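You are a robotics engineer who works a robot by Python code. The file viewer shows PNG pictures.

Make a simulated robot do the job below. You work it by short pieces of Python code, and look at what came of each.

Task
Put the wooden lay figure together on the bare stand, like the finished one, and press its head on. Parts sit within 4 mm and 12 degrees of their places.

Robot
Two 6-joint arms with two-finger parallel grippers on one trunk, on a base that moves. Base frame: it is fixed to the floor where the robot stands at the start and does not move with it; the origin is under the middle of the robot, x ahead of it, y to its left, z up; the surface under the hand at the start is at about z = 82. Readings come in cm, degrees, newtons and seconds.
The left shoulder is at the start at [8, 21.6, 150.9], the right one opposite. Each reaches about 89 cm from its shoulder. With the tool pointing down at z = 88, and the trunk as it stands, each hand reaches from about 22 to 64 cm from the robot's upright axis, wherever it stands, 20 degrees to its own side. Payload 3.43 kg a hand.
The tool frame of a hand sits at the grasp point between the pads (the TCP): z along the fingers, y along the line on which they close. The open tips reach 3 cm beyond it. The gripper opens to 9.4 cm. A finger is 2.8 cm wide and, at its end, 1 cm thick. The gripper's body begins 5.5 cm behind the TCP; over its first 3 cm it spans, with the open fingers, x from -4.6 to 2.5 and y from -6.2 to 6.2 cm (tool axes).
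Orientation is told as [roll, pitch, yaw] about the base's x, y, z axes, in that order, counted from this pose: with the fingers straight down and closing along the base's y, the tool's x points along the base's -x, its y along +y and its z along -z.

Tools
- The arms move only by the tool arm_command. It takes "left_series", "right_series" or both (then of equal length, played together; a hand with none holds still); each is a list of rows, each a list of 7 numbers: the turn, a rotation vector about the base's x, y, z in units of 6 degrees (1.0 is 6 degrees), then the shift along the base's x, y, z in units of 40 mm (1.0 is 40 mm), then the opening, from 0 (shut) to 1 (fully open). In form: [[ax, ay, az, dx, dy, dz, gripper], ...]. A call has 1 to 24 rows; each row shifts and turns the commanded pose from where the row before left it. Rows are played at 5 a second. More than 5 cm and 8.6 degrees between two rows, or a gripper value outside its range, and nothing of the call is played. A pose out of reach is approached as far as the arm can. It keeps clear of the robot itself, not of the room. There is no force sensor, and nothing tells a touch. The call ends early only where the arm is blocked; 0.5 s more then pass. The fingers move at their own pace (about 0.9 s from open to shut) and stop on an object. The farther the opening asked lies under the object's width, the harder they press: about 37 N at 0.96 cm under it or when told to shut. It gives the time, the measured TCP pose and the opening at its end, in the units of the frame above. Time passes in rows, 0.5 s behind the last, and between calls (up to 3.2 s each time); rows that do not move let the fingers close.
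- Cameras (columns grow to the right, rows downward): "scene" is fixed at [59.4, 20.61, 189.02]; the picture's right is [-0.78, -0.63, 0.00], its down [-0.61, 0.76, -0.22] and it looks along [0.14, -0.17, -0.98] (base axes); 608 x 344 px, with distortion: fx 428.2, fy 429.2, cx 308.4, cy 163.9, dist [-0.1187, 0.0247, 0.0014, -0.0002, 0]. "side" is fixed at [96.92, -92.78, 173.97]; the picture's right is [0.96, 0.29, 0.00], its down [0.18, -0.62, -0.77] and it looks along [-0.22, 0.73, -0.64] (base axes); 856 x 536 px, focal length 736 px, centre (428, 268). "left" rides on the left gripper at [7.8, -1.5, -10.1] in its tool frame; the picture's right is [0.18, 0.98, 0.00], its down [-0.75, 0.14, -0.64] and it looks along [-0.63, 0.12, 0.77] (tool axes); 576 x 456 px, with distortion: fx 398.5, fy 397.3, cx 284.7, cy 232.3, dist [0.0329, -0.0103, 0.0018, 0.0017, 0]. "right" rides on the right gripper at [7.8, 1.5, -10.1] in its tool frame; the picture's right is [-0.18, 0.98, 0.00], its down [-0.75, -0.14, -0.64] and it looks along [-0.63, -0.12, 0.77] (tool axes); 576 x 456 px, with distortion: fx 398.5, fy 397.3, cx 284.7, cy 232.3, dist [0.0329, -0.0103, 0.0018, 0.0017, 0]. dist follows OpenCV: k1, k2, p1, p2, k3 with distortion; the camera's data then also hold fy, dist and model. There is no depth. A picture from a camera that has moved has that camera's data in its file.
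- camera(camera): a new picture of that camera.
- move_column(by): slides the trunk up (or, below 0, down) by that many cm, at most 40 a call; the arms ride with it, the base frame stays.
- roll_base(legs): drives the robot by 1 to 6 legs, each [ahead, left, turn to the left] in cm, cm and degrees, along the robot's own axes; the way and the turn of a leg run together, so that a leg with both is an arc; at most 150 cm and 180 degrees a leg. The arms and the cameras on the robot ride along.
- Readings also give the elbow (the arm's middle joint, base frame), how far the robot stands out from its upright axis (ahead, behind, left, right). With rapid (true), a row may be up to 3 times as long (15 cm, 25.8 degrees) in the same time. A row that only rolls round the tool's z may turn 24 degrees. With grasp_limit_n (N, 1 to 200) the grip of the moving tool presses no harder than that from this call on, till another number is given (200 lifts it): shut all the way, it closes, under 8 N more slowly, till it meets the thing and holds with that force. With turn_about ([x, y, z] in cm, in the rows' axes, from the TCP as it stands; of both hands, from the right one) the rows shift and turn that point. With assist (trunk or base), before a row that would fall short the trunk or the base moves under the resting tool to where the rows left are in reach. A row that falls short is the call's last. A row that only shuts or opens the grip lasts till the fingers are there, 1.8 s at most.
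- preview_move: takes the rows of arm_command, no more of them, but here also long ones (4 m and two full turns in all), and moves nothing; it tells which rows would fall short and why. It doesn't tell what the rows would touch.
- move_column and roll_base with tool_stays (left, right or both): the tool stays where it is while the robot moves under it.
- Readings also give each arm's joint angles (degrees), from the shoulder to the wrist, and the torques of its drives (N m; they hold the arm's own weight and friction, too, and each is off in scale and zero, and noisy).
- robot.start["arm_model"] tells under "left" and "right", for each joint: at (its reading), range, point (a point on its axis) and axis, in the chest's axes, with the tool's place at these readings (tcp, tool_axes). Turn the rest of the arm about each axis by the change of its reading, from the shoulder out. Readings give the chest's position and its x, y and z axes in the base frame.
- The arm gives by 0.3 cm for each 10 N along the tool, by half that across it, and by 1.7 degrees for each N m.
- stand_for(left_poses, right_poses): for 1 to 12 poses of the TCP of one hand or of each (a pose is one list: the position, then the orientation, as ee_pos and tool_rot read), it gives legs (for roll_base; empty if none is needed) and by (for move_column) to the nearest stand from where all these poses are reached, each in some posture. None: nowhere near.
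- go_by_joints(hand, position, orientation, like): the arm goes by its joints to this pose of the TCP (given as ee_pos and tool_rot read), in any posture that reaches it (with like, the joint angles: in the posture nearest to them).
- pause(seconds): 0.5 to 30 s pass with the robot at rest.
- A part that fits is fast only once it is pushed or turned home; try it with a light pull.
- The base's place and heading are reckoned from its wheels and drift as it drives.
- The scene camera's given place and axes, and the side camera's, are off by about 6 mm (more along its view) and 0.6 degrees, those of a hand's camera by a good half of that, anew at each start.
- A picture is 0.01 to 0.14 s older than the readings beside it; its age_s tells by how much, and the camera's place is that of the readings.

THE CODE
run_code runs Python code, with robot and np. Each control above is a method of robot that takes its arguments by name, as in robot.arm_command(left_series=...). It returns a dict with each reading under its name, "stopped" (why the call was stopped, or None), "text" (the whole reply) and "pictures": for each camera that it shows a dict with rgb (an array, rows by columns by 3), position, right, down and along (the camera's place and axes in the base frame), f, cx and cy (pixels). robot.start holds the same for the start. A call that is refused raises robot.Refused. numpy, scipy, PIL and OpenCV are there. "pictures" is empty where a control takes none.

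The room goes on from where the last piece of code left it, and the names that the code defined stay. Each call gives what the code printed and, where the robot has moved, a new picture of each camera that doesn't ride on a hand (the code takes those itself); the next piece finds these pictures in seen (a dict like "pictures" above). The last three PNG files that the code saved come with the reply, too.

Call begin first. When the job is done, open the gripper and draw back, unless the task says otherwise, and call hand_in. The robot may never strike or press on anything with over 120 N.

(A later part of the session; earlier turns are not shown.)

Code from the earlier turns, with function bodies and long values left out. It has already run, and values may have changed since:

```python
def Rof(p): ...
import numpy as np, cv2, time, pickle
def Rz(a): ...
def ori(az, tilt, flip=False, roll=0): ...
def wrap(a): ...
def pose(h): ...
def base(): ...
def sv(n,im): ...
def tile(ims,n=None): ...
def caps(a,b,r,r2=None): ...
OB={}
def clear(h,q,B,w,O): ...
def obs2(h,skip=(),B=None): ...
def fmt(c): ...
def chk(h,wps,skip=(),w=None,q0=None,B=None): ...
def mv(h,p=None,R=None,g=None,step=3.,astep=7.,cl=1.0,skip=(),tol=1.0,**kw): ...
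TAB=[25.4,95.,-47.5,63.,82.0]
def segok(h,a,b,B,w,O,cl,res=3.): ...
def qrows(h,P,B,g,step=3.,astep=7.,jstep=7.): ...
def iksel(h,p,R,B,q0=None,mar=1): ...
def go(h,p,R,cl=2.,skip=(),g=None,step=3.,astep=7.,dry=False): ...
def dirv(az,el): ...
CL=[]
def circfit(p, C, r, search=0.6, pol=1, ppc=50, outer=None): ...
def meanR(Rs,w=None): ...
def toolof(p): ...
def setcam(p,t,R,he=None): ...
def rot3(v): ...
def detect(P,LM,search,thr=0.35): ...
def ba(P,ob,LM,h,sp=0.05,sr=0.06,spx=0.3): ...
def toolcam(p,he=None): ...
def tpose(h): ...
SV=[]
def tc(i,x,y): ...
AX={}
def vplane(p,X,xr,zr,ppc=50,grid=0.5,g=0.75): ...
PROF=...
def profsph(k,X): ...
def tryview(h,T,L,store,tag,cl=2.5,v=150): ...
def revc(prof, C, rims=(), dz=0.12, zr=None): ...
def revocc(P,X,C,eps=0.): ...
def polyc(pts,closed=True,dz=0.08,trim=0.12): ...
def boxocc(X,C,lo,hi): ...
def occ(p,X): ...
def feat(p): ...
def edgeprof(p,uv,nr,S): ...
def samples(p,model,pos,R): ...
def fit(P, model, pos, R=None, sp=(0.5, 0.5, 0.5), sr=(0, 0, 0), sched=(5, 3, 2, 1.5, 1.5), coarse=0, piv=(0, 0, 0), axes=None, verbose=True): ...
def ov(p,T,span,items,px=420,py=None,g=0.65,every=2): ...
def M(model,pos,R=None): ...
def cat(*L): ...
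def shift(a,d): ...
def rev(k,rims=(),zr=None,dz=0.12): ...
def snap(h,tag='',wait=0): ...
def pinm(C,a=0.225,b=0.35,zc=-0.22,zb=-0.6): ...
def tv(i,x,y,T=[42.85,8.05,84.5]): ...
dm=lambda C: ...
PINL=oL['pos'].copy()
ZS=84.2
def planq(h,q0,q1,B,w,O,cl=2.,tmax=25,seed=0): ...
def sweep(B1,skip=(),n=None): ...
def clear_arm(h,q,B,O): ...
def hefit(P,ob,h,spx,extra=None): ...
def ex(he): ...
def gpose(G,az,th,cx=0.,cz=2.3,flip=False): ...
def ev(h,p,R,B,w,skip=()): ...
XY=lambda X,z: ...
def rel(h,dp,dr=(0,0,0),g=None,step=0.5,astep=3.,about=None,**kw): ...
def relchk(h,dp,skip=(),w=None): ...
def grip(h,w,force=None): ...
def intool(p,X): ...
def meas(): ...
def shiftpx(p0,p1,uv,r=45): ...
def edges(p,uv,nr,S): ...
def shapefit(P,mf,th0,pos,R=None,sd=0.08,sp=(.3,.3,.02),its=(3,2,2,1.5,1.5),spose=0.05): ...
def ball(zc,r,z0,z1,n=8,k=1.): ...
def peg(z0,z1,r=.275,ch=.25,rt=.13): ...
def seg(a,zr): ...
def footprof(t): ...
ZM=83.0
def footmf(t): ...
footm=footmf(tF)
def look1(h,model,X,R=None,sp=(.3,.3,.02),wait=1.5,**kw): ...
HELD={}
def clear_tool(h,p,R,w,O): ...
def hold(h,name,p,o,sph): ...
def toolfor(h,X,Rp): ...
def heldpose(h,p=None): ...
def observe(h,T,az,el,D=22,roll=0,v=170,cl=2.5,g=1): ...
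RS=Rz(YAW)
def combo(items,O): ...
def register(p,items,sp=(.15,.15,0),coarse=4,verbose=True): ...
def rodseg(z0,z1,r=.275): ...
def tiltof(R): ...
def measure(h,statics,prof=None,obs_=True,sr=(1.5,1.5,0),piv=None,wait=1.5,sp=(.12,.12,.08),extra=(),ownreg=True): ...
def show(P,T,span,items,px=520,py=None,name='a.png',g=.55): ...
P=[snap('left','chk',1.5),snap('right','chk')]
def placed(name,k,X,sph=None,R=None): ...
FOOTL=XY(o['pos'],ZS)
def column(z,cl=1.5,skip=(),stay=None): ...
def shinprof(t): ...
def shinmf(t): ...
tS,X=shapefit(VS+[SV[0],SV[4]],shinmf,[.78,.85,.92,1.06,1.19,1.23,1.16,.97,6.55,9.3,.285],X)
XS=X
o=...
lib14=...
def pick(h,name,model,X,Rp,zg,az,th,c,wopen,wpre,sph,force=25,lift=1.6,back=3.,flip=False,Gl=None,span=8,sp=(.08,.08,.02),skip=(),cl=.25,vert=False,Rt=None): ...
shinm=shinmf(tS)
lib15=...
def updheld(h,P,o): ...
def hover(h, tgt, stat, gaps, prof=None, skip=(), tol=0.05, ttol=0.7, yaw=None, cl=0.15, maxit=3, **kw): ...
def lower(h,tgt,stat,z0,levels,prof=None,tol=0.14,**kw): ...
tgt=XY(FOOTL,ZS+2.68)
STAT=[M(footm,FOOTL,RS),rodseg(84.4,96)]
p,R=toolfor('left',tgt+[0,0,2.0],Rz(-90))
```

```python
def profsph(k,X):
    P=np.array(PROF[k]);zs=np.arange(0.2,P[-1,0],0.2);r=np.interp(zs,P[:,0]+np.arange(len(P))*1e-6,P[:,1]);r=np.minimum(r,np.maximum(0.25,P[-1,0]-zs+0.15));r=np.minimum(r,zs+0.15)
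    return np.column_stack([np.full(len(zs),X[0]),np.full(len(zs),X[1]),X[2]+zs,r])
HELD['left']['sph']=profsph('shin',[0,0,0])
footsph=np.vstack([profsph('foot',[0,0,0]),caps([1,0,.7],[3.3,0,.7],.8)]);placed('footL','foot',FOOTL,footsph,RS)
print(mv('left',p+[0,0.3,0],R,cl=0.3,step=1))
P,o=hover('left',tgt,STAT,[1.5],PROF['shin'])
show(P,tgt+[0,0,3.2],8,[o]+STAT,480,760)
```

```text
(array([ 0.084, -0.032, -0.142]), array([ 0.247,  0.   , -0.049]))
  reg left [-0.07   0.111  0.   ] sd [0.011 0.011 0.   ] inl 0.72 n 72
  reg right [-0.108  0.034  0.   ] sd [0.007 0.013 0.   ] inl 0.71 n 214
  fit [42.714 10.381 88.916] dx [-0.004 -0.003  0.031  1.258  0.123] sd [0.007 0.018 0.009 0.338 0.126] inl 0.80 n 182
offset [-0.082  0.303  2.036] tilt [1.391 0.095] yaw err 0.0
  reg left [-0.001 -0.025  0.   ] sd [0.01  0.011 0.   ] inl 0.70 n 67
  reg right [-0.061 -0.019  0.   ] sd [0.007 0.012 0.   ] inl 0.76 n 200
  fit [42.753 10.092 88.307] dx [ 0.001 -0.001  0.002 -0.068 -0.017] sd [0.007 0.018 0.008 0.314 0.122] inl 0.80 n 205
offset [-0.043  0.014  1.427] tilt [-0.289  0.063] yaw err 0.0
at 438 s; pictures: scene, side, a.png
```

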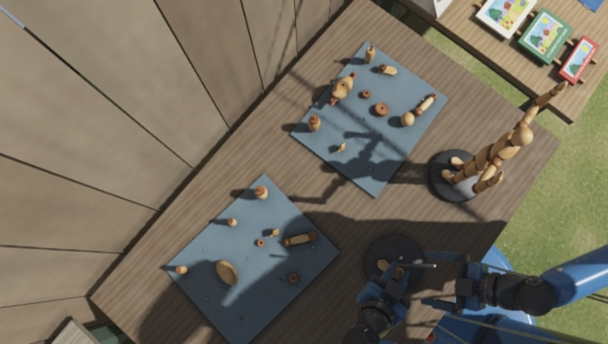

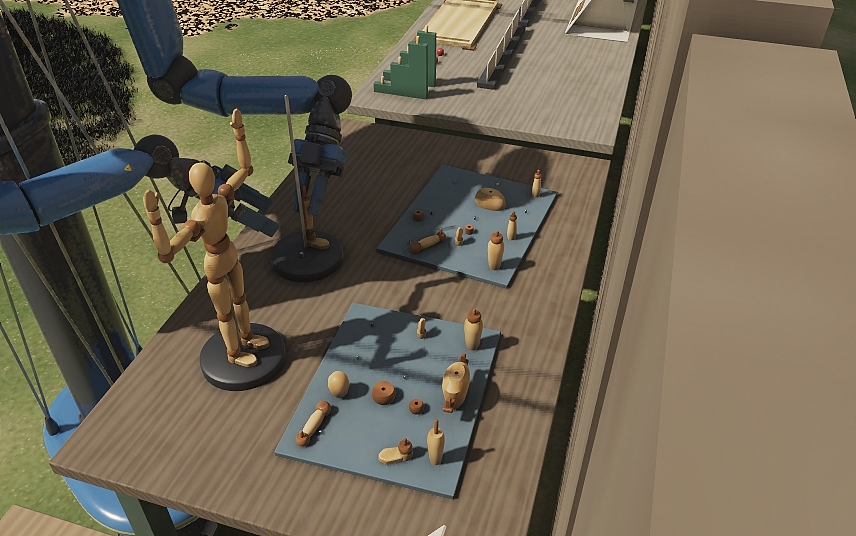

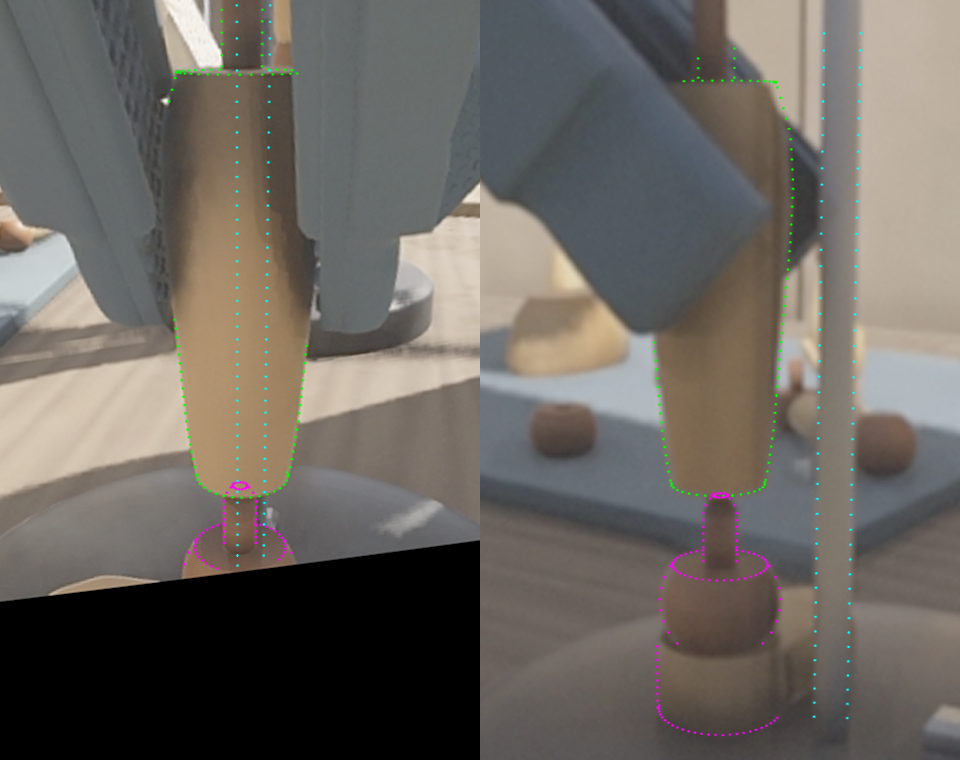

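```python
P,o,ok=lower('left',tgt,STAT,o['pos'][2]-tgt[2],[0.7,0.25,-0.05],PROF['shin'],ownreg=False)
show(P,tgt+[0,0,3.2],8,[o]+STAT,400,640);print(ok)
```

```text
reg right [-0.068 -0.026  0.   ] sd [0.008 0.013 0.   ] inl 0.72 n 187
  fit [42.801 10.051 87.567] dx [-0.003  0.027 -0.026 -0.978 -0.118] sd [0.006 0.012 0.01  0.219 0.12 ] inl 0.80 n 215
level 0.7 offset [ 0.005 -0.027  0.687] tilt [-1.235 -0.053] slip [-0.016  0.006  0.054]
  reg right [-0.064 -0.011  0.   ] sd [0.009 0.015 0.   ] inl 0.66 n 165
  fit [42.756 10.019 87.108] dx [-0.012  0.07   0.017 -0.746 -0.17 ] sd [0.007 0.011 0.008 0.191 0.126] inl 0.81 n 229
level 0.25 offset [-0.039 -0.059  0.228] tilt [-0.999 -0.098] slip [-0.005  0.002 -0.02 ]
  reg right [-0.069 -0.051  0.   ] sd [0.009 0.026 0.   ] inl 0.63 n 139
  fit [42.714 10.036 86.866] dx [ 0.004 -0.02  -0.027 -0.776 -0.073] sd [0.006 0.011 0.01  0.209 0.121] inl 0.74 n 235
level -0.05 offset [-0.081 -0.042 -0.014] tilt [-1.095  0.012] slip [-0.037  0.01   0.077]
True
at 445 s; pictures: scene, side, a.png
```

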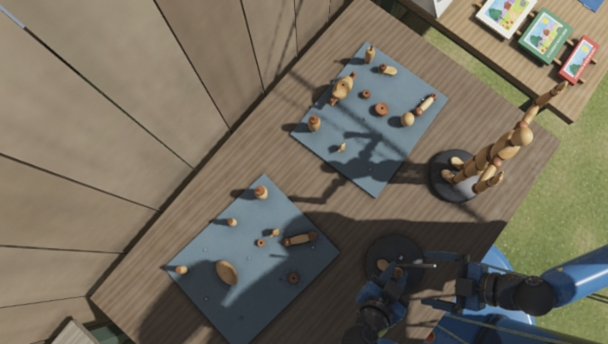

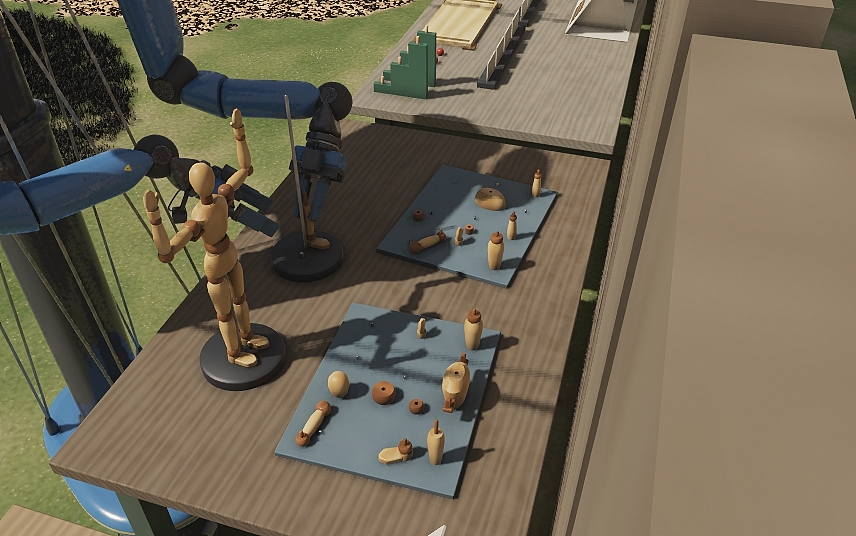

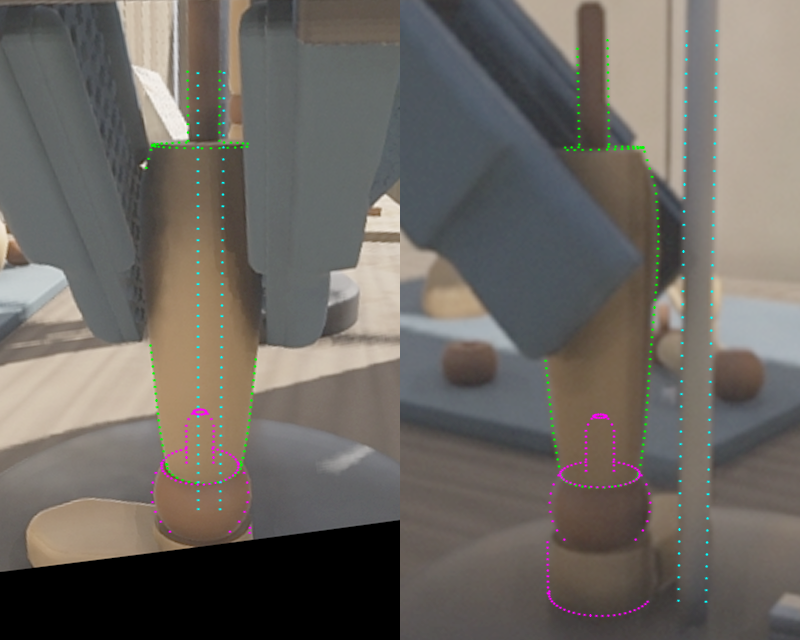

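```python
def release(h,w,back,w2=None):
    wd=grip(h,w);H=HELD.pop(h)
    for d in back: rel(h,d,step=0.4 if d is back[0] else 1.0)
    if w2: grip(h,w2)
    return H
def check(model,X,R,stat,cams=('left','right'),sp=(.15,.15,.15),sr=(2,2,0),prof=None):
    P=[snap(c,'chk',1.5 if c==cams[0] else 0) for c in cams]
    for p in P:
        p['occl']=[(prof,X)] if prof else []
        try: register(p,stat)
        except RuntimeError: print('no reg')
        p['occl']=[]
    o=fit(P,model,X,R,sp=sp,sr=sr,sched=(4,3,2,1.5,1.5));print('placed offset',o['pos']-X,'tilt',tiltof(o['R']));return P,o
release('left',3.6,[[0,2.5,1.0],[0,3,0]],6)
P,o=check(shinm,tgt,np.eye(3),[M(footm,FOOTL,RS),rodseg(84.4,99)],prof=PROF['shin'])
show(P,tgt+[0,0,3.7],8,[o]+STAT,400,700)
```

```text
reg left [ 0.085 -0.09   0.   ] sd [0.014 0.019 0.   ] inl 0.66 n 71
  reg right [-0.064 -0.016  0.   ] sd [0.008 0.015 0.   ] inl 0.70 n 154
  fit [42.785 10.06  86.867] dx [-0.011 -0.018 -0.013  0.293 -0.053] sd [0.011 0.017 0.009 0.205 0.131] inl 0.72 n 360
placed offset [-0.011 -0.018 -0.013] tilt [ 0.293 -0.053]
at 453 s; pictures: scene, side, a.png
```

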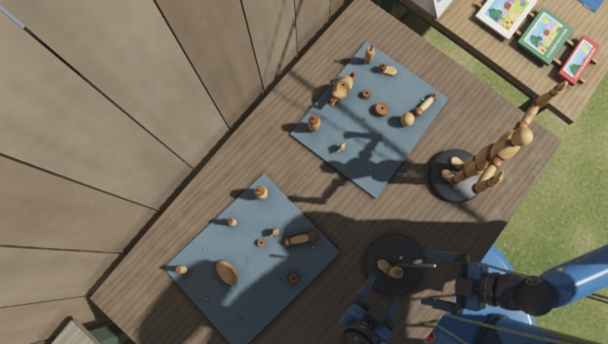

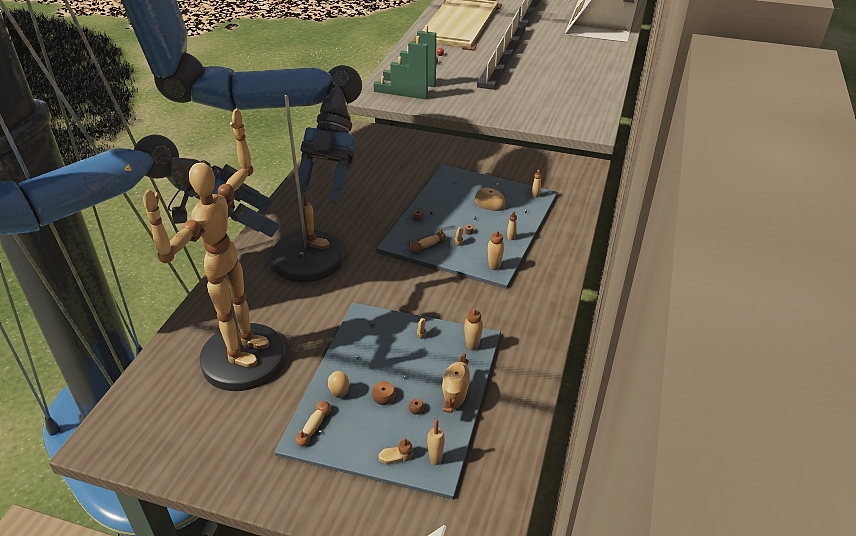

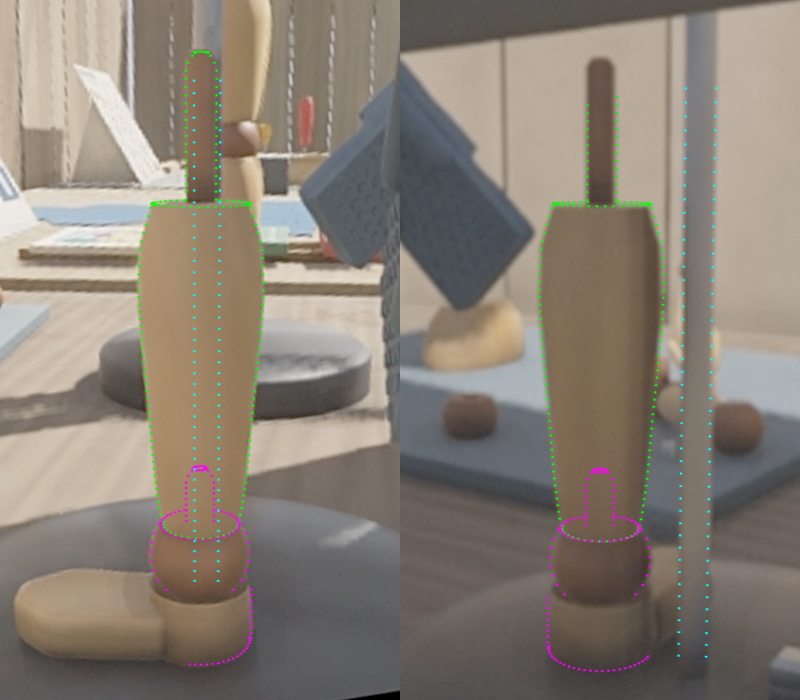

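```python
SHINL=XY(o['pos'],ZS+2.68);placed('shinL','shin',SHINL)
OB['pinsL']=np.array([[62.33,28.11,83.4,.25],[71.55,28.97,83.4,.25],[60.97,17.18,83.4,.25],[64.7,28.8,83.4,.25],[81.3,34.25,83.4,.25]])
def kneeprof(t): return ball(t[0]/2,t[1],0,t[0],10)
def kneemf(t):
    P=kneeprof(t);return lambda C: revc(P,C,[(0,P[0][1]),(t[0],P[-1][1]),(t[0]+.001,t[2])],0.1)
tK,XK=shapefit([CL[i] for i in(0,1,2,3,4,5,7,11,12,13)]+SV[2:4],kneemf,[1.6,1.2,.31],[60.09,25.84,ZM])
kneem=kneemf(tK);PROF['knee']=kneeprof(tK)
for zc in (150,146):
    B=np.array([0,0,0,zc]);print(zc)
    print(ev('left',*gpose(XK+[0,0,.8],0,28,.85,2.57),B,3.6,['kneeL']))
    for z in (94.3,97.6): print(ev('left',*gpose(XY(SHINL,z),-88,28,.85,2.57),B,3.4,['shinL']))
    for z in (99.6,101.6): print(ev('left',*gpose(XY(SHINL,z),-88,45,0,2.0),B,3.8,['shinL']))
sv('a.png',tile([ov(p,XK+[0,0,.8],4,[fit(p,kneem,XK,sp=(.1,.1,0),axes=Rof(p).T,sched=(2,1.5))],300) for p in (CL[0],CL[3],SV[2],SV[3])]))
```

```text
shape [1.553 1.204 0.311] pos [60.089 25.842 83.001] inl 0.86
150
(array([  6.,  14.,   0.,  62.,   4., -48.,  -8.]), '0.3 tip+/table', '12.4 fore/rod')
(array([ -2.,  -2.,   0., 101.,  28., -96., -82.]), '0.8 box/rod', '7.6 fore/rod')
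(array([  -2.,   -1.,    0.,  106.,   29., -101.,  -79.]), '0.8 box/rod', '7.7 fore/rod')
(array([   7.,   -2.,    0.,  102.,   46., -101.,  -87.]), '1.6 tip-/rod', '13.3 fore/rod')
(array([   7.,   -1.,    0.,  105.,   46., -103.,  -84.]), '1.6 tip-/rod', '13.3 fore/rod')
146
(array([  6.,  12.,   0.,  73.,   3., -57.,  -7.]), '0.3 tip+/table', '12.4 fore/rod')
(array([  -2.,   -1.,    0.,  107.,   29., -102.,  -78.]), '0.8 box/rod', '7.6 fore/rod')
(array([  -2.,   -0.,    0.,  112.,   29., -108.,  -75.]), '0.8 box/rod', '7.7 fore/rod')
(array([   7.,   -1.,    0.,  108.,   47., -106.,  -81.]), '1.6 tip-/rod', '13.3 fore/rod')
(array([   7.,   -0.,    0.,  111.,   48., -108.,  -79.]), '1.6 tip-/rod', '13.3 fore/rod')
  fit [60.093 25.846 83.007] dx [0.004 0.007] sd [0.01 0.01] inl 0.75 n 104
  fit [60.093 25.841 83.003] dx [0.003 0.002] sd [0.01  0.009] inl 0.90 n 134
  fit [60.088 25.892 82.972] dx [ 0.052 -0.025] sd [0.007 0.006] inl 0.86 n 138
  fit [60.061 25.798 83.019] dx [-0.054  0.012] sd [0.011 0.009] inl 0.89 n 142
at 453 s; pictures: a.png
```

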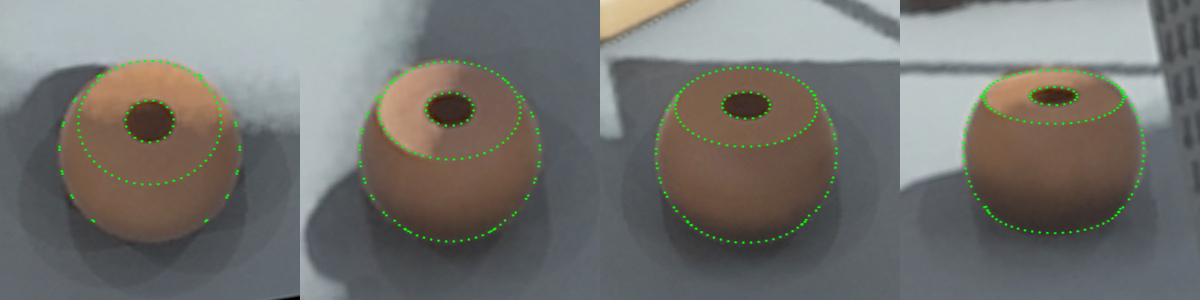

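```python
TAB[4]=82.15
pick('left','kneeL',kneem,XY(XK,ZM),np.eye(3),0.78,0,28,[.87,0,2.58],4.4,3.1,profsph('knee',[0,0,0]),span=6,cl=.2,lift=1.4,skip=['pinsL'],vert=True);
```

```text
grasp clearance 0.2 tip+/table
  L-c [1.35  0.052 2.545] inl 0.87 [ 0.029 -0.045  0.002]
  L-c [ 0.309 -0.024  0.483] inl 0.86 [-0.023 -0.037 -0.005]
  L-c [-0.001  0.053  0.144] inl 0.85 [ 0.073 -0.093  0.013]
  L-c [ 0.059 -0.036 -0.127] inl 0.83 [ 0.022 -0.106  0.002]
  closed w 2.23 in tool [ 0.9   -0.028  2.463] tilt [ 0.216 -0.307] inl 0.94
  lifted w 2.23 in tool [ 0.905 -0.023  2.467] tilt [ 0.377 -0.342] inl 0.97
at 474 s; pictures: scene, side, a.png
```

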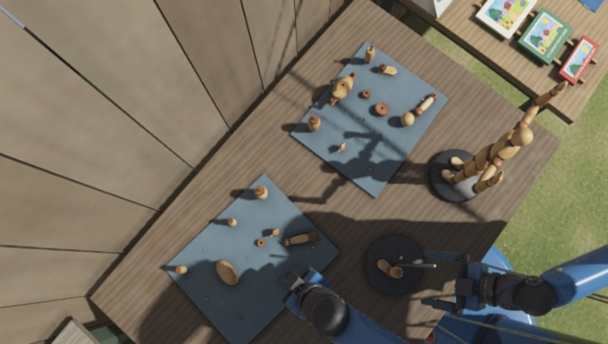

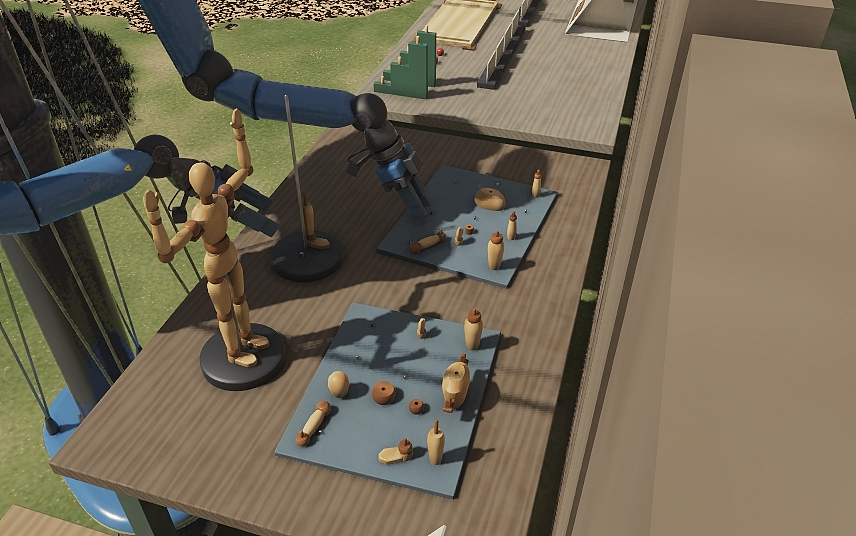

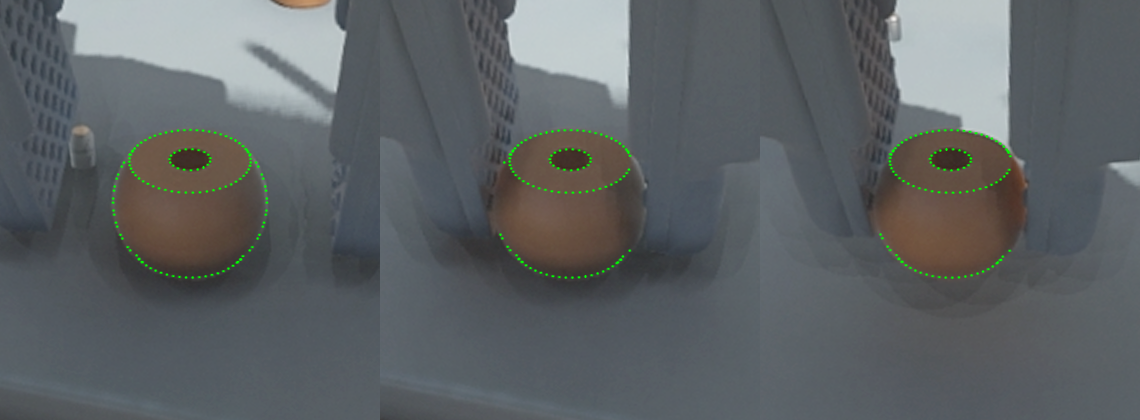

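```python
rel('left',[0,0,5],step=1.2)
tgt=SHINL+[0,0,6.61];STAT=[M(rev(PROF['shin'],[(6.614,.952),(9.42,.13)],(3,10)),SHINL),rodseg(90,101)]
p,R=toolfor('left',tgt+[0,0,3.6],Rz(-89))
print(go('left',p+[0,5,0.5],R,cl=3,step=2,astep=5))
print(observe('right',XY(PINL,95.5),27,10,22))
print(mv('left',p+[0,0.3,0],R,cl=0.3,step=1))
P,o=hover('left',tgt,STAT,[3.1],PROF['knee'],sr=(.5,.5,0))
show(P,tgt+[0,0,2.2],6,[o]+STAT,480,560)
```

```text
(array([ 0.105, -0.116, -0.195]), array([0.393, 0.342, 0.073]))
(array([ 0.114, -0.002, -0.124]), array([ 0.255, -0.102,  0.099]))
(array([ 0.145, -0.086, -0.095]), array([-0.401, -0.198, -0.349]))
  reg left [0.029 0.014 0.   ] sd [0.005 0.009 0.   ] inl 0.75 n 191
  reg right [-0.052  0.005  0.   ] sd [0.006 0.013 0.   ] inl 0.75 n 253
  fit [42.882 10.319 97.107] dx [-0.007  0.023  0.02   0.081 -0.003] sd [0.009 0.016 0.009 0.367 0.404] inl 0.86 n 143
offset [0.098 0.259 3.617] tilt [-0.41  -0.265] yaw err 0.0
  reg left [0.104 0.088 0.   ] sd [0.005 0.009 0.   ] inl 0.76 n 189
  reg right [-0.055  0.009  0.   ] sd [0.006 0.013 0.   ] inl 0.73 n 252
  fit [42.775 10.08  96.552] dx [0.    0.007 0.001 0.171 0.002] sd [0.009 0.015 0.009 0.362 0.399] inl 0.92 n 143
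offset [-0.01   0.019  3.062] tilt [-0.237 -0.242] yaw err 0.0
at 486 s; pictures: scene, side, a.png
```

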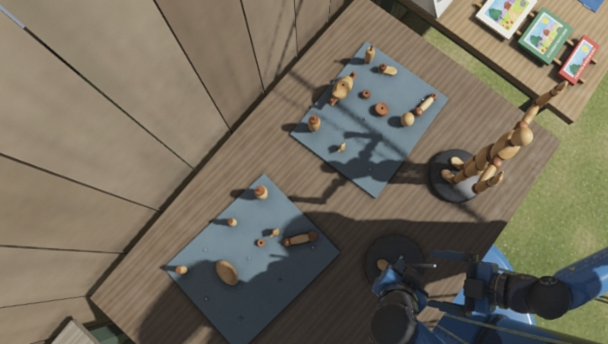

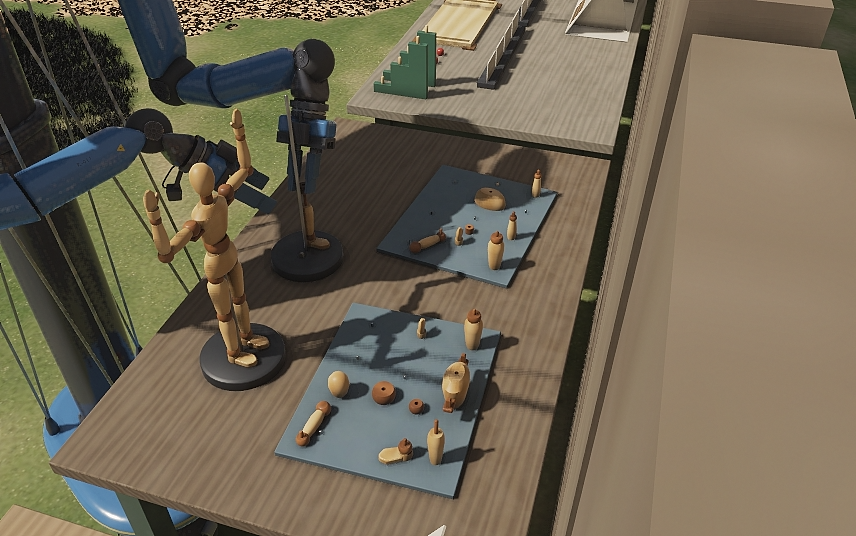

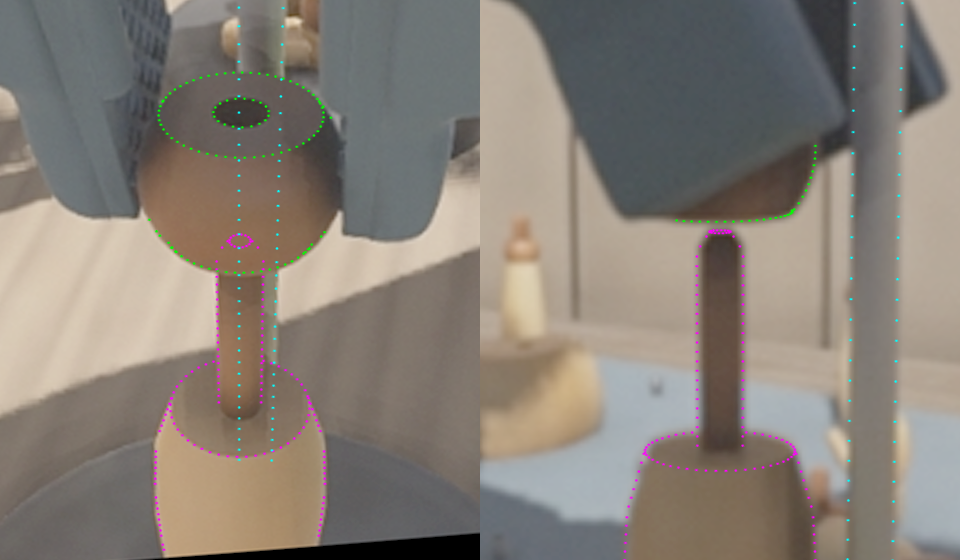

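```python
P,o,ok=lower('left',tgt,STAT,o['pos'][2]-tgt[2],[2.3,1.2,0.0],PROF['knee'],sr=(.5,.5,0))
ims=[ov(p,tgt+[0,0,1.2],6,[o],400,440,.55) for p in P]
if ok:
    release('left',3.3,[[0,1.8,1.8],[0,3,0]],6)
    P,o=check(kneem,tgt,np.eye(3),[M(rev(PROF['shin'],[],(1,6.5)),SHINL),rodseg(88,101)],prof=PROF['knee'])
    ims+=[ov(p,tgt+[0,0,1.2],6,[o],400,440,.55) for p in P[1:]]
sv('a.png',tile(ims))
```

```text
reg left [0.101 0.05  0.   ] sd [0.006 0.009 0.   ] inl 0.75 n 186
  reg right [-0.056 -0.001  0.   ] sd [0.007 0.015 0.   ] inl 0.77 n 226
  fit [42.745 10.069 95.87 ] dx [ 0.004 -0.022 -0.015  0.05  -0.047] sd [0.009 0.016 0.01  0.37  0.412] inl 0.84 n 143
level 2.3 offset [-0.039  0.009  2.38 ] tilt [-0.194 -0.264] slip [-0.012  0.005  0.023]
  reg left [ 0.131 -0.022  0.   ] sd [0.006 0.008 0.   ] inl 0.57 n 173
  reg right [-0.051  0.009  0.   ] sd [0.007 0.015 0.   ] inl 0.73 n 205
  fit [42.794 10.058 94.692] dx [ 0.009 -0.052 -0.032  0.046 -0.052] sd [0.01  0.015 0.01  0.379 0.415] inl 0.78 n 141
level 1.2 offset [ 0.01  -0.002  1.202] tilt [-0.193 -0.273] slip [-0.03   0.009  0.053]
  reg left [0.093 0.057 0.   ] sd [0.006 0.009 0.   ] inl 0.69 n 145
  reg right [-0.06 -0.    0.  ] sd [0.007 0.022 0.   ] inl 0.79 n 154
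  fit [42.755 10.082 93.566] dx [-0.004  0.01   0.004  0.155  0.038] sd [0.009 0.017 0.013 0.395 0.407] inl 0.72 n 138
level 0.0 offset [-0.029  0.021  0.076] tilt [-0.069 -0.218] slip [ 0.009 -0.005 -0.009]
  reg left [0.044 0.106 0.   ] sd [0.006 0.042 0.   ] inl 0.76 n 153
  reg right [-0.05  -0.027  0.   ] sd [0.006 0.066 0.   ] inl 0.82 n 192
  fit [42.749  9.995 93.521] dx [-0.036 -0.066  0.031  0.052 -0.142] sd [0.017 0.02  0.009 0.868 0.806] inl 0.51 n 285
placed offset [-0.036 -0.066  0.031] tilt [ 0.052 -0.142]
at 504 s; pictures: scene, side, a.png
```

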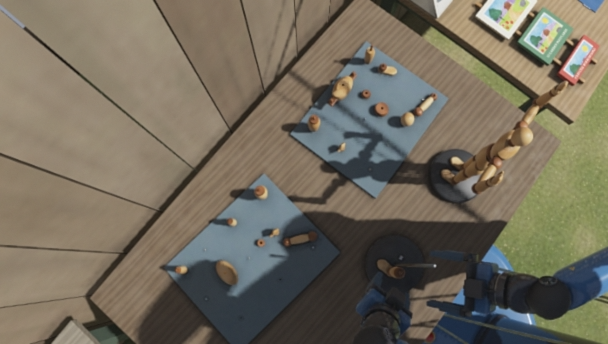

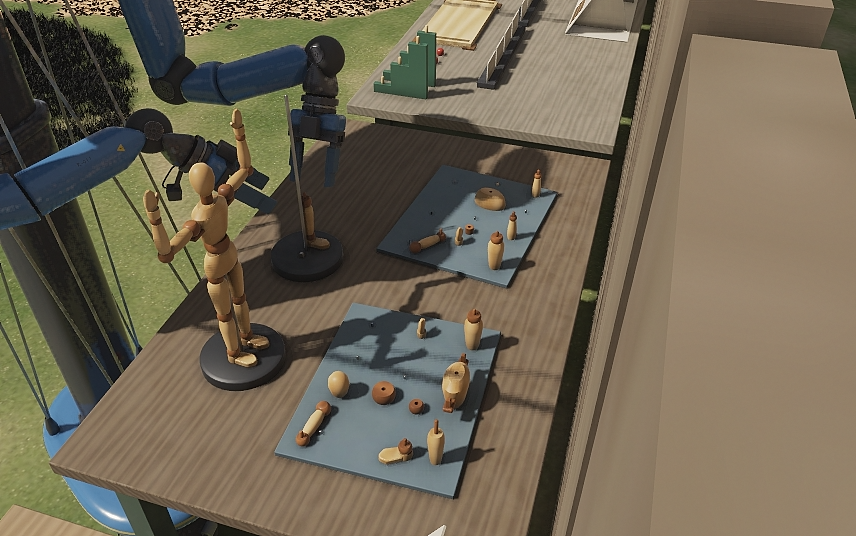

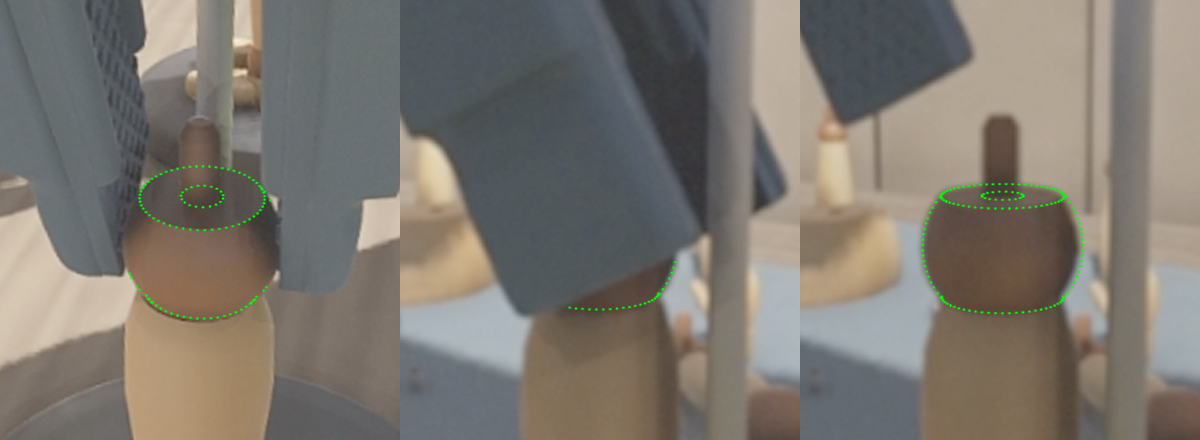

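```python
KNEEL=XY(SHINL,tgt[2]);placed('kneeL','knee',KNEEL)
print(go('left',[58,28,104],ori(-15,45),g=0.6))
column(137,stay='right')
X=XY(AX['thighL'],ZM);VS=[]
for az,th,back,dz in ((-35,42,6,1),(-3,40,6,1),(-15,45,4,0.5)):
    p,R=gpose(X+[0,0,4.8],az,th,0,2.0);print(go('left',p-R[:,2]*back+[0,0,dz-1.5],R,cl=2.5,g=0.65));VS.append(snap('left','thigh',1.5))
ZTH=[0,.6,2,4,5.3,6]
def thighprof(t): return list(zip(ZTH,t[:6]))+[(t[7],t[6])]+ball(t[8],t[9],t[7]+.001,t[10],5)+peg(t[10],t[11],.288,.3,.1)
def thighmf(t):
    P=thighprof(t);return lambda C: revc(P,C,[(0,t[0]),(t[10],P[-4][1])],0.15)
tT,X=shapefit(VS+[SV[1],SV[2],SV[4]],thighmf,[.9,1.07,1.22,1.41,1.47,1.38,1.1,6.55,7.2,1.16,7.7,8.85],X)
thighm=thighmf(tT);PROF['thigh']=thighprof(tT);XT=X
ims=[]
for p in VS:
    o=fit(p,thighm,X,sp=(.2,.2,0),axes=Rof(p).T,sched=(3,2,1.5));ims.append(ov(p,X+[0,0,4.5],5.5,[o],330,600))
sv('a.png',tile(ims))
```

```text
(array([ 0.19,  0.08, -0.13]), array([-0.324, -0.12 , -0.183]))
(array([ 0.047, -0.126,  0.075]), array([0.298, 0.036, 0.3  ]))
(array([ 0.057, -0.004, -0.088]), array([-0.397, -0.28 , -0.122]))
(array([ 0.1  , -0.153,  0.107]), array([ 0.352,  0.215, -0.118]))
shape [0.887 1.125 1.274 1.492 1.522 1.323 1.058 6.53  7.105 1.166 7.642 8.802] pos [78.706 15.02  83.   ] inl 0.62
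  fit [78.665 14.939 83.012] dx [-0.092  0.   ] sd [0.006 0.011] inl 0.86 n 171
  fit [78.704 14.915 82.953] dx [-0.097 -0.061] sd [0.006 0.011] inl 0.85 n 172
  fit [78.694 14.968 82.958] dx [-0.048 -0.049] sd [0.006 0.01 ] inl 0.80 n 172
at 518 s; pictures: scene, side, a.png
```

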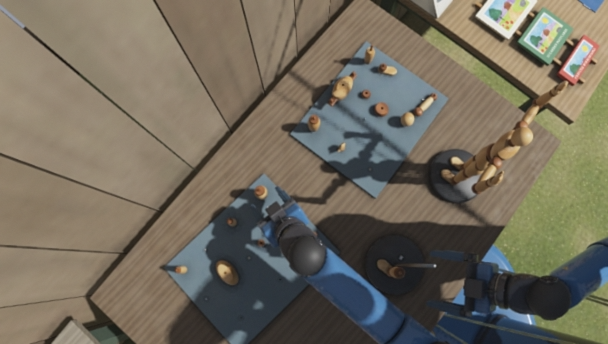

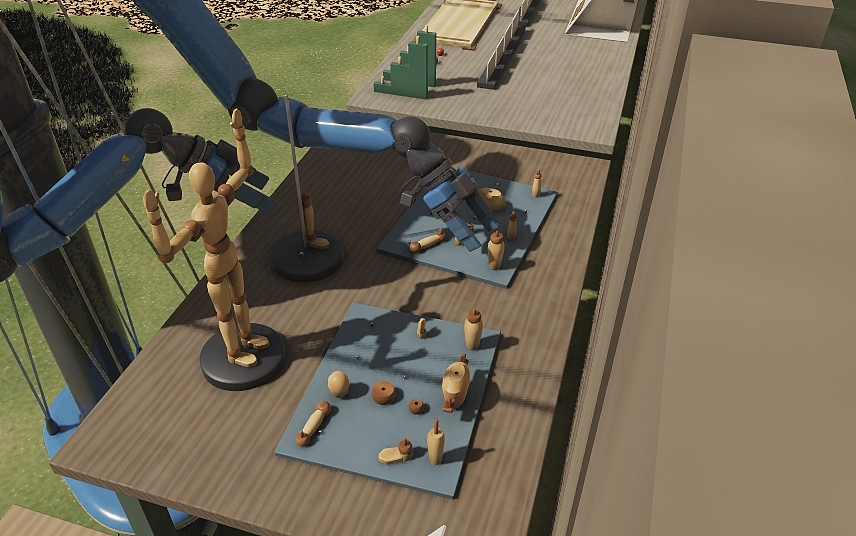

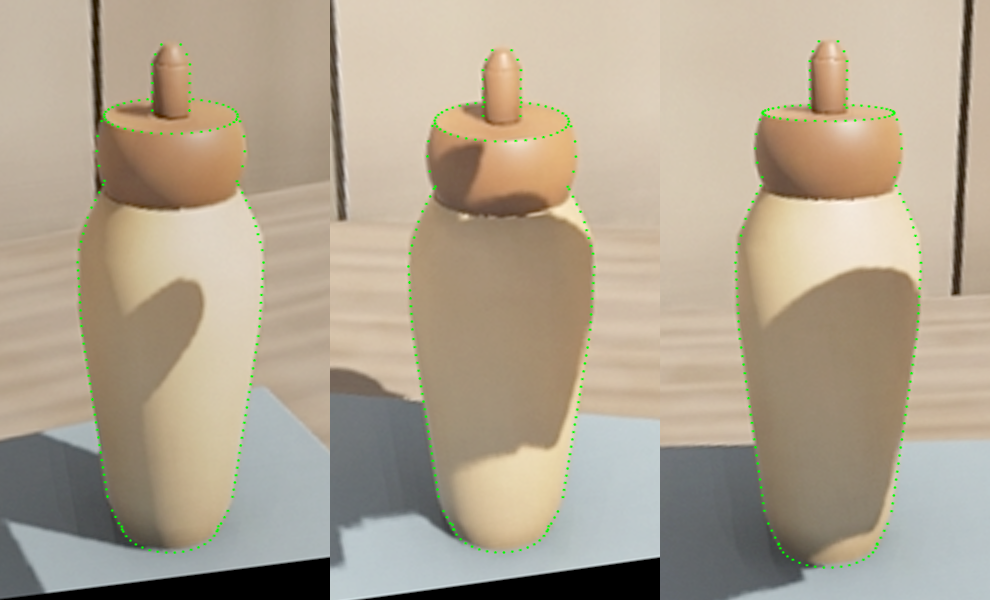

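```python
tT,XT=shapefit(VS,thighmf,tT,XT+[0,-.08,0],sd=.04);thighm=thighmf(tT);PROF['thigh']=thighprof(tT)
pick('left','thighL',thighm,XY(XT,ZM),np.eye(3),4.5,-15,45,[0,0,2.0],5.2,3.7,profsph('thigh',[0,0,0]),span=10)
rel('left',[-1,1,5],step=1.2)
print(go('left',[60,27,101],ori(-15,45),cl=3,step=2))
column(150,stay='right')
tgt=KNEEL+[0,0,1.55];STAT=[M(rev([(z-6.61,r) for z,r in PROF['shin'][3:8]]+PROF['knee']+peg(1.55,2.81,.288),[(1.55,.92),(2.81,.13)]),KNEEL),rodseg(90,104)]
p,R=toolfor('left',tgt+[0,0,2.0],Rz(-74))
print(go('left',p+[0,5,0.5],R,cl=3,step=2,astep=5))
print(observe('right',XY(PINL,99),27,8,23))
print(mv('left',p+[0,0.4,0],R,cl=0.3,step=1))
P,o=hover('left',tgt,STAT,[1.55],PROF['thigh'],sr=(.4,.4,0))
show(P,tgt+[0,0,3.5],7,[o]+STAT,400,700,name='b.png')
```

```text
shape [0.927 1.151 1.288 1.502 1.532 1.319 1.051 6.529 7.055 1.177 7.616 8.785] pos [78.805 14.913 82.992] inl 0.90
grasp clearance 2.8 tip+/table
  L-c [0.032 0.065 2.948] inl 0.87 [-0.005  0.067  0.007]
  L-c [ 0.045 -0.017  0.611] inl 0.89 [ 0.04   0.008 -0.03 ]
  L-c [-0.022  0.057  0.016] inl 0.92 [ 0.015 -0.05  -0.019]
  L-c [-0.003 -0.046 -0.015] inl 0.88 [-0.074 -0.012 -0.038]
  closed w 2.91 in tool [-0.022 -0.042  1.977] tilt [-0.203  0.145] inl 0.89
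  lifted w 2.91 in tool [-0.025 -0.045  1.975] tilt [-0.238  0.138] inl 0.89
(array([-0.05,  0.06, -0.14]), array([ 0.06 , -0.326,  0.542]))
(array([-0.029, -0.108,  0.174]), array([-0.269,  0.   , -0.217]))
(array([ 0.091, -0.004,  0.267]), array([0.037, 0.272, 0.276]))
(array([0.031, 0.072, 0.074]), array([-0.069,  0.003, -0.117]))
  reg left [0.085 0.018 0.   ] sd [0.011 0.02  0.   ] inl 0.54 n 57
  reg right [-0.133  0.04   0.   ] sd [0.006 0.014 0.   ] inl 0.80 n 257
  fit [42.904 10.506 97.028] dx [ 0.011 -0.015 -0.012  0.005  0.074] sd [0.007 0.014 0.007 0.248 0.138] inl 0.74 n 199
offset [0.119 0.446 1.988] tilt [-0.115  0.073] yaw err 0.0
  reg left [0.118 0.043 0.   ] sd [0.011 0.011 0.   ] inl 0.62 n 60
  reg right [-0.133  0.043  0.   ] sd [0.006 0.017 0.   ] inl 0.82 n 239
  fit [42.933 10.052 96.51 ] dx [ 0.001  0.047  0.012 -0.068  0.073] sd [0.007 0.013 0.007 0.206 0.131] inl 0.71 n 227
offset [ 0.148 -0.009  1.47 ] tilt [-0.181  0.157] yaw err 0.0
  reg left [0.013 0.02  0.   ] sd [0.011 0.011 0.   ] inl 0.57 n 58
  reg right [-0.131  0.047  0.   ] sd [0.006 0.015 0.   ] inl 0.78 n 257
  fit [42.698  9.964 96.633] dx [ 0.001 -0.039 -0.009  0.105 -0.028] sd [0.007 0.013 0.007 0.222 0.131] inl 0.74 n 223
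offset [-0.087 -0.096  1.593] tilt [-0.072  0.079] yaw err 0.0
  reg left [0.141 0.034 0.   ] sd [0.011 0.011 0.   ] inl 0.62 n 61
  reg right [-0.131  0.045  0.   ] sd [0.006 0.015 0.   ] inl 0.81 n 252
  fit [42.886 10.097 96.579] dx [0.002 0.004 0.001 0.038 0.036] sd [0.007 0.013 0.007 0.214 0.132] inl 0.71 n 229
offset [0.101 0.036 1.539] tilt [-0.016  0.103] yaw err 0.0
  reg left [0.112 0.071 0.   ] sd [0.01  0.011 0.   ] inl 0.66 n 61
  reg right [-0.132  0.051  0.   ] sd [0.006 0.015 0.   ] inl 0.82 n 251
  fit [42.712 10.12  96.632] dx [ 0.     0.006  0.001  0.009 -0.019] sd [0.007 0.012 0.006 0.203 0.135] inl 0.75 n 224
offset [-0.073  0.059  1.592] tilt [-0.046  0.106] yaw err 0.0
at 562 s; pictures: scene, side, a.png, b.png
```

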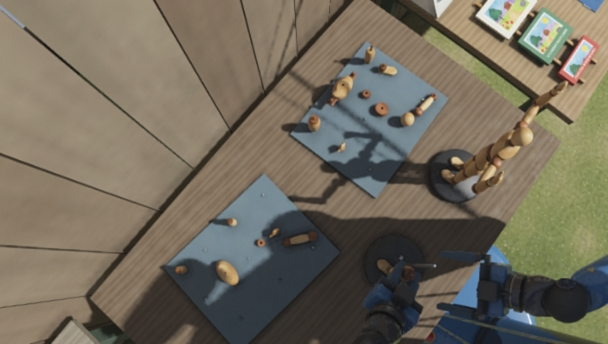

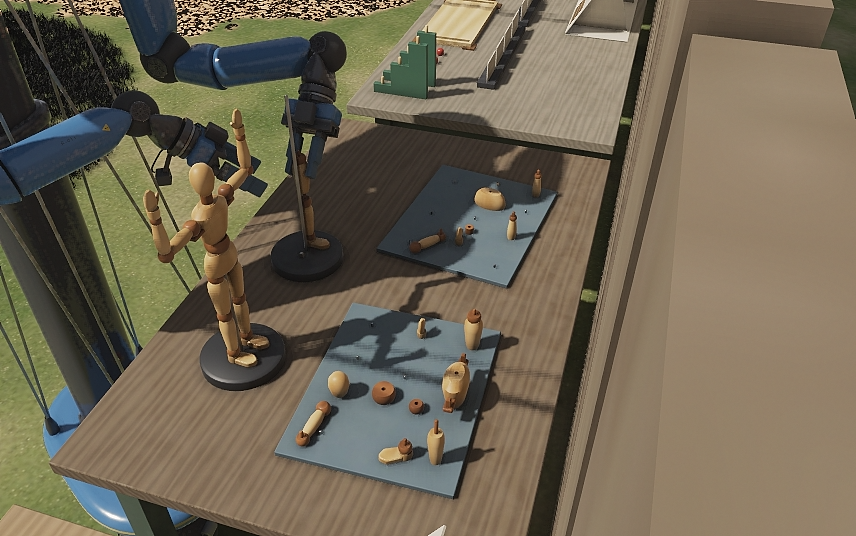

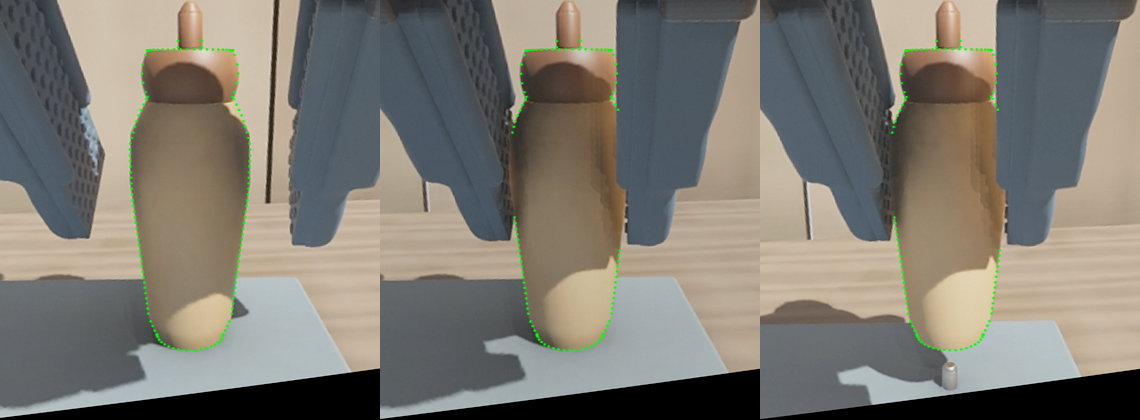

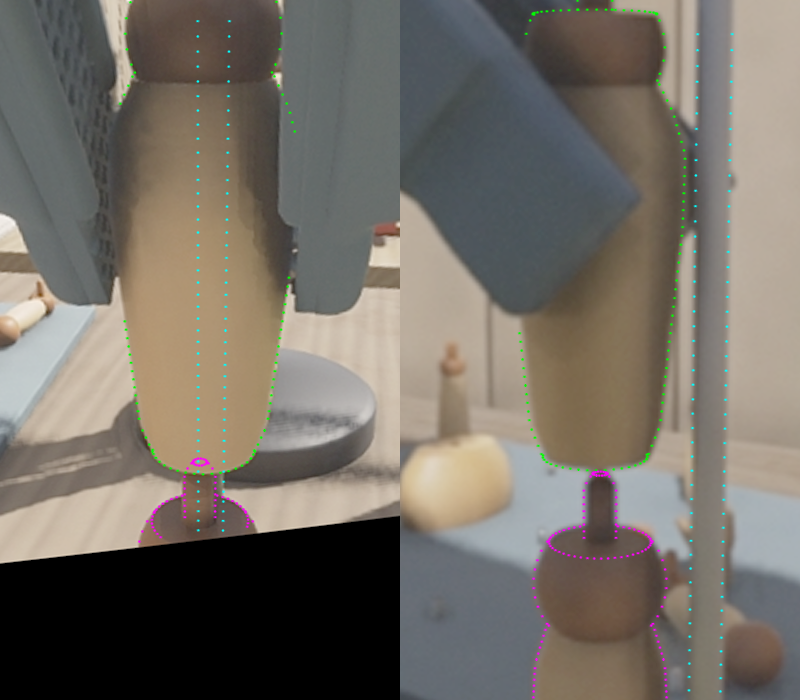

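```python
src=lib15.replace("d=np.array([0,0,g])-e\n","d=np.array([0,0,g])-e\n        if k>1 or np.hypot(*e[:2])<0.15: d[:2]*=0.5 if np.hypot(*e[:2])<0.2 else 0.75\n");exec(src);lib15=src
P,o=hover('left',tgt,STAT,[1.55],PROF['thigh'],sr=(.4,.4,0),tol=0.055)
e=o['pos']-tgt
if np.hypot(*e[:2])<0.08:
    P,o,ok=lower('left',tgt,STAT,e[2],[0.8,0.3,-0.03],PROF['thigh'],sr=(.4,.4,0),ownreg=False)
show(P,tgt+[0,0,3.5],7,[o],400,700)
```

```text
reg left [0.104 0.066 0.   ] sd [0.011 0.012 0.   ] inl 0.62 n 61
  reg right [-0.131  0.052  0.   ] sd [0.006 0.015 0.   ] inl 0.81 n 251
  fit [42.706 10.119 96.634] dx [ 0.001 -0.004 -0.001  0.021 -0.016] sd [0.007 0.013 0.006 0.21  0.129] inl 0.74 n 225
offset [-0.078  0.058  1.594] tilt [-0.025  0.089] yaw err 0.0
  reg left [0.142 0.052 0.   ] sd [0.01  0.011 0.   ] inl 0.63 n 62
  reg right [-0.131  0.04   0.   ] sd [0.006 0.015 0.   ] inl 0.84 n 244
  fit [42.741 10.119 96.577] dx [ 0.    -0.011 -0.002  0.048  0.004] sd [0.007 0.013 0.007 0.213 0.131] inl 0.74 n 229
offset [-0.044  0.058  1.537] tilt [0.057 0.137] yaw err 0.0
  reg left [0.106 0.02  0.   ] sd [0.011 0.011 0.   ] inl 0.62 n 61
  reg right [-0.131  0.042  0.   ] sd [0.006 0.016 0.   ] inl 0.84 n 241
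  fit [42.77  10.12  96.532] dx [-0.    -0.005 -0.001  0.035  0.003] sd [0.007 0.013 0.007 0.214 0.132] inl 0.73 n 227
offset [-0.015  0.06   1.492] tilt [0.092 0.117] yaw err 0.0
  reg left [0.108 0.091 0.   ] sd [0.011 0.012 0.   ] inl 0.60 n 60
  reg right [-0.133  0.047  0.   ] sd [0.006 0.015 0.   ] inl 0.84 n 244
  fit [42.738 10.053 96.616] dx [-0.002  0.033  0.007 -0.145 -0.025] sd [0.007 0.012 0.006 0.203 0.134] inl 0.74 n 225
offset [-0.047 -0.007  1.576] tilt [-0.049  0.109] yaw err 0.0
  reg right [-0.117  0.043  0.   ] sd [0.007 0.015 0.   ] inl 0.77 n 229
  fit [42.669  9.97  95.871] dx [ 0.003 -0.044 -0.007  0.225  0.077] sd [0.007 0.012 0.007 0.2   0.133] inl 0.73 n 234
level 0.8 offset [-0.116 -0.09   0.831] tilt [0.174 0.174] slip [-0.014 -0.004  0.023]
  reg right [-0.129  0.034  0.   ] sd [0.006 0.018 0.   ] inl 0.85 n 209
  fit [42.728 10.074 95.302] dx [ 0.009 -0.088 -0.041  0.116  0.078] sd [0.006 0.011 0.009 0.197 0.123] inl 0.70 n 239
level 0.3 offset [-0.056  0.013  0.262] tilt [0.052 0.153] slip [-0.026  0.002  0.085]
  reg right [-0.127  0.044  0.   ] sd [0.006 0.016 0.   ] inl 0.84 n 195
  fit [42.713 10.028 95.057] dx [ 0.005 -0.064 -0.019  0.086  0.038] sd [0.007 0.011 0.008 0.195 0.132] inl 0.76 n 251
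level -0.03 offset [-0.071 -0.032  0.017] tilt [0.018 0.103] slip [-0.027  0.002  0.054]
at 579 s; pictures: scene, side, a.png
```

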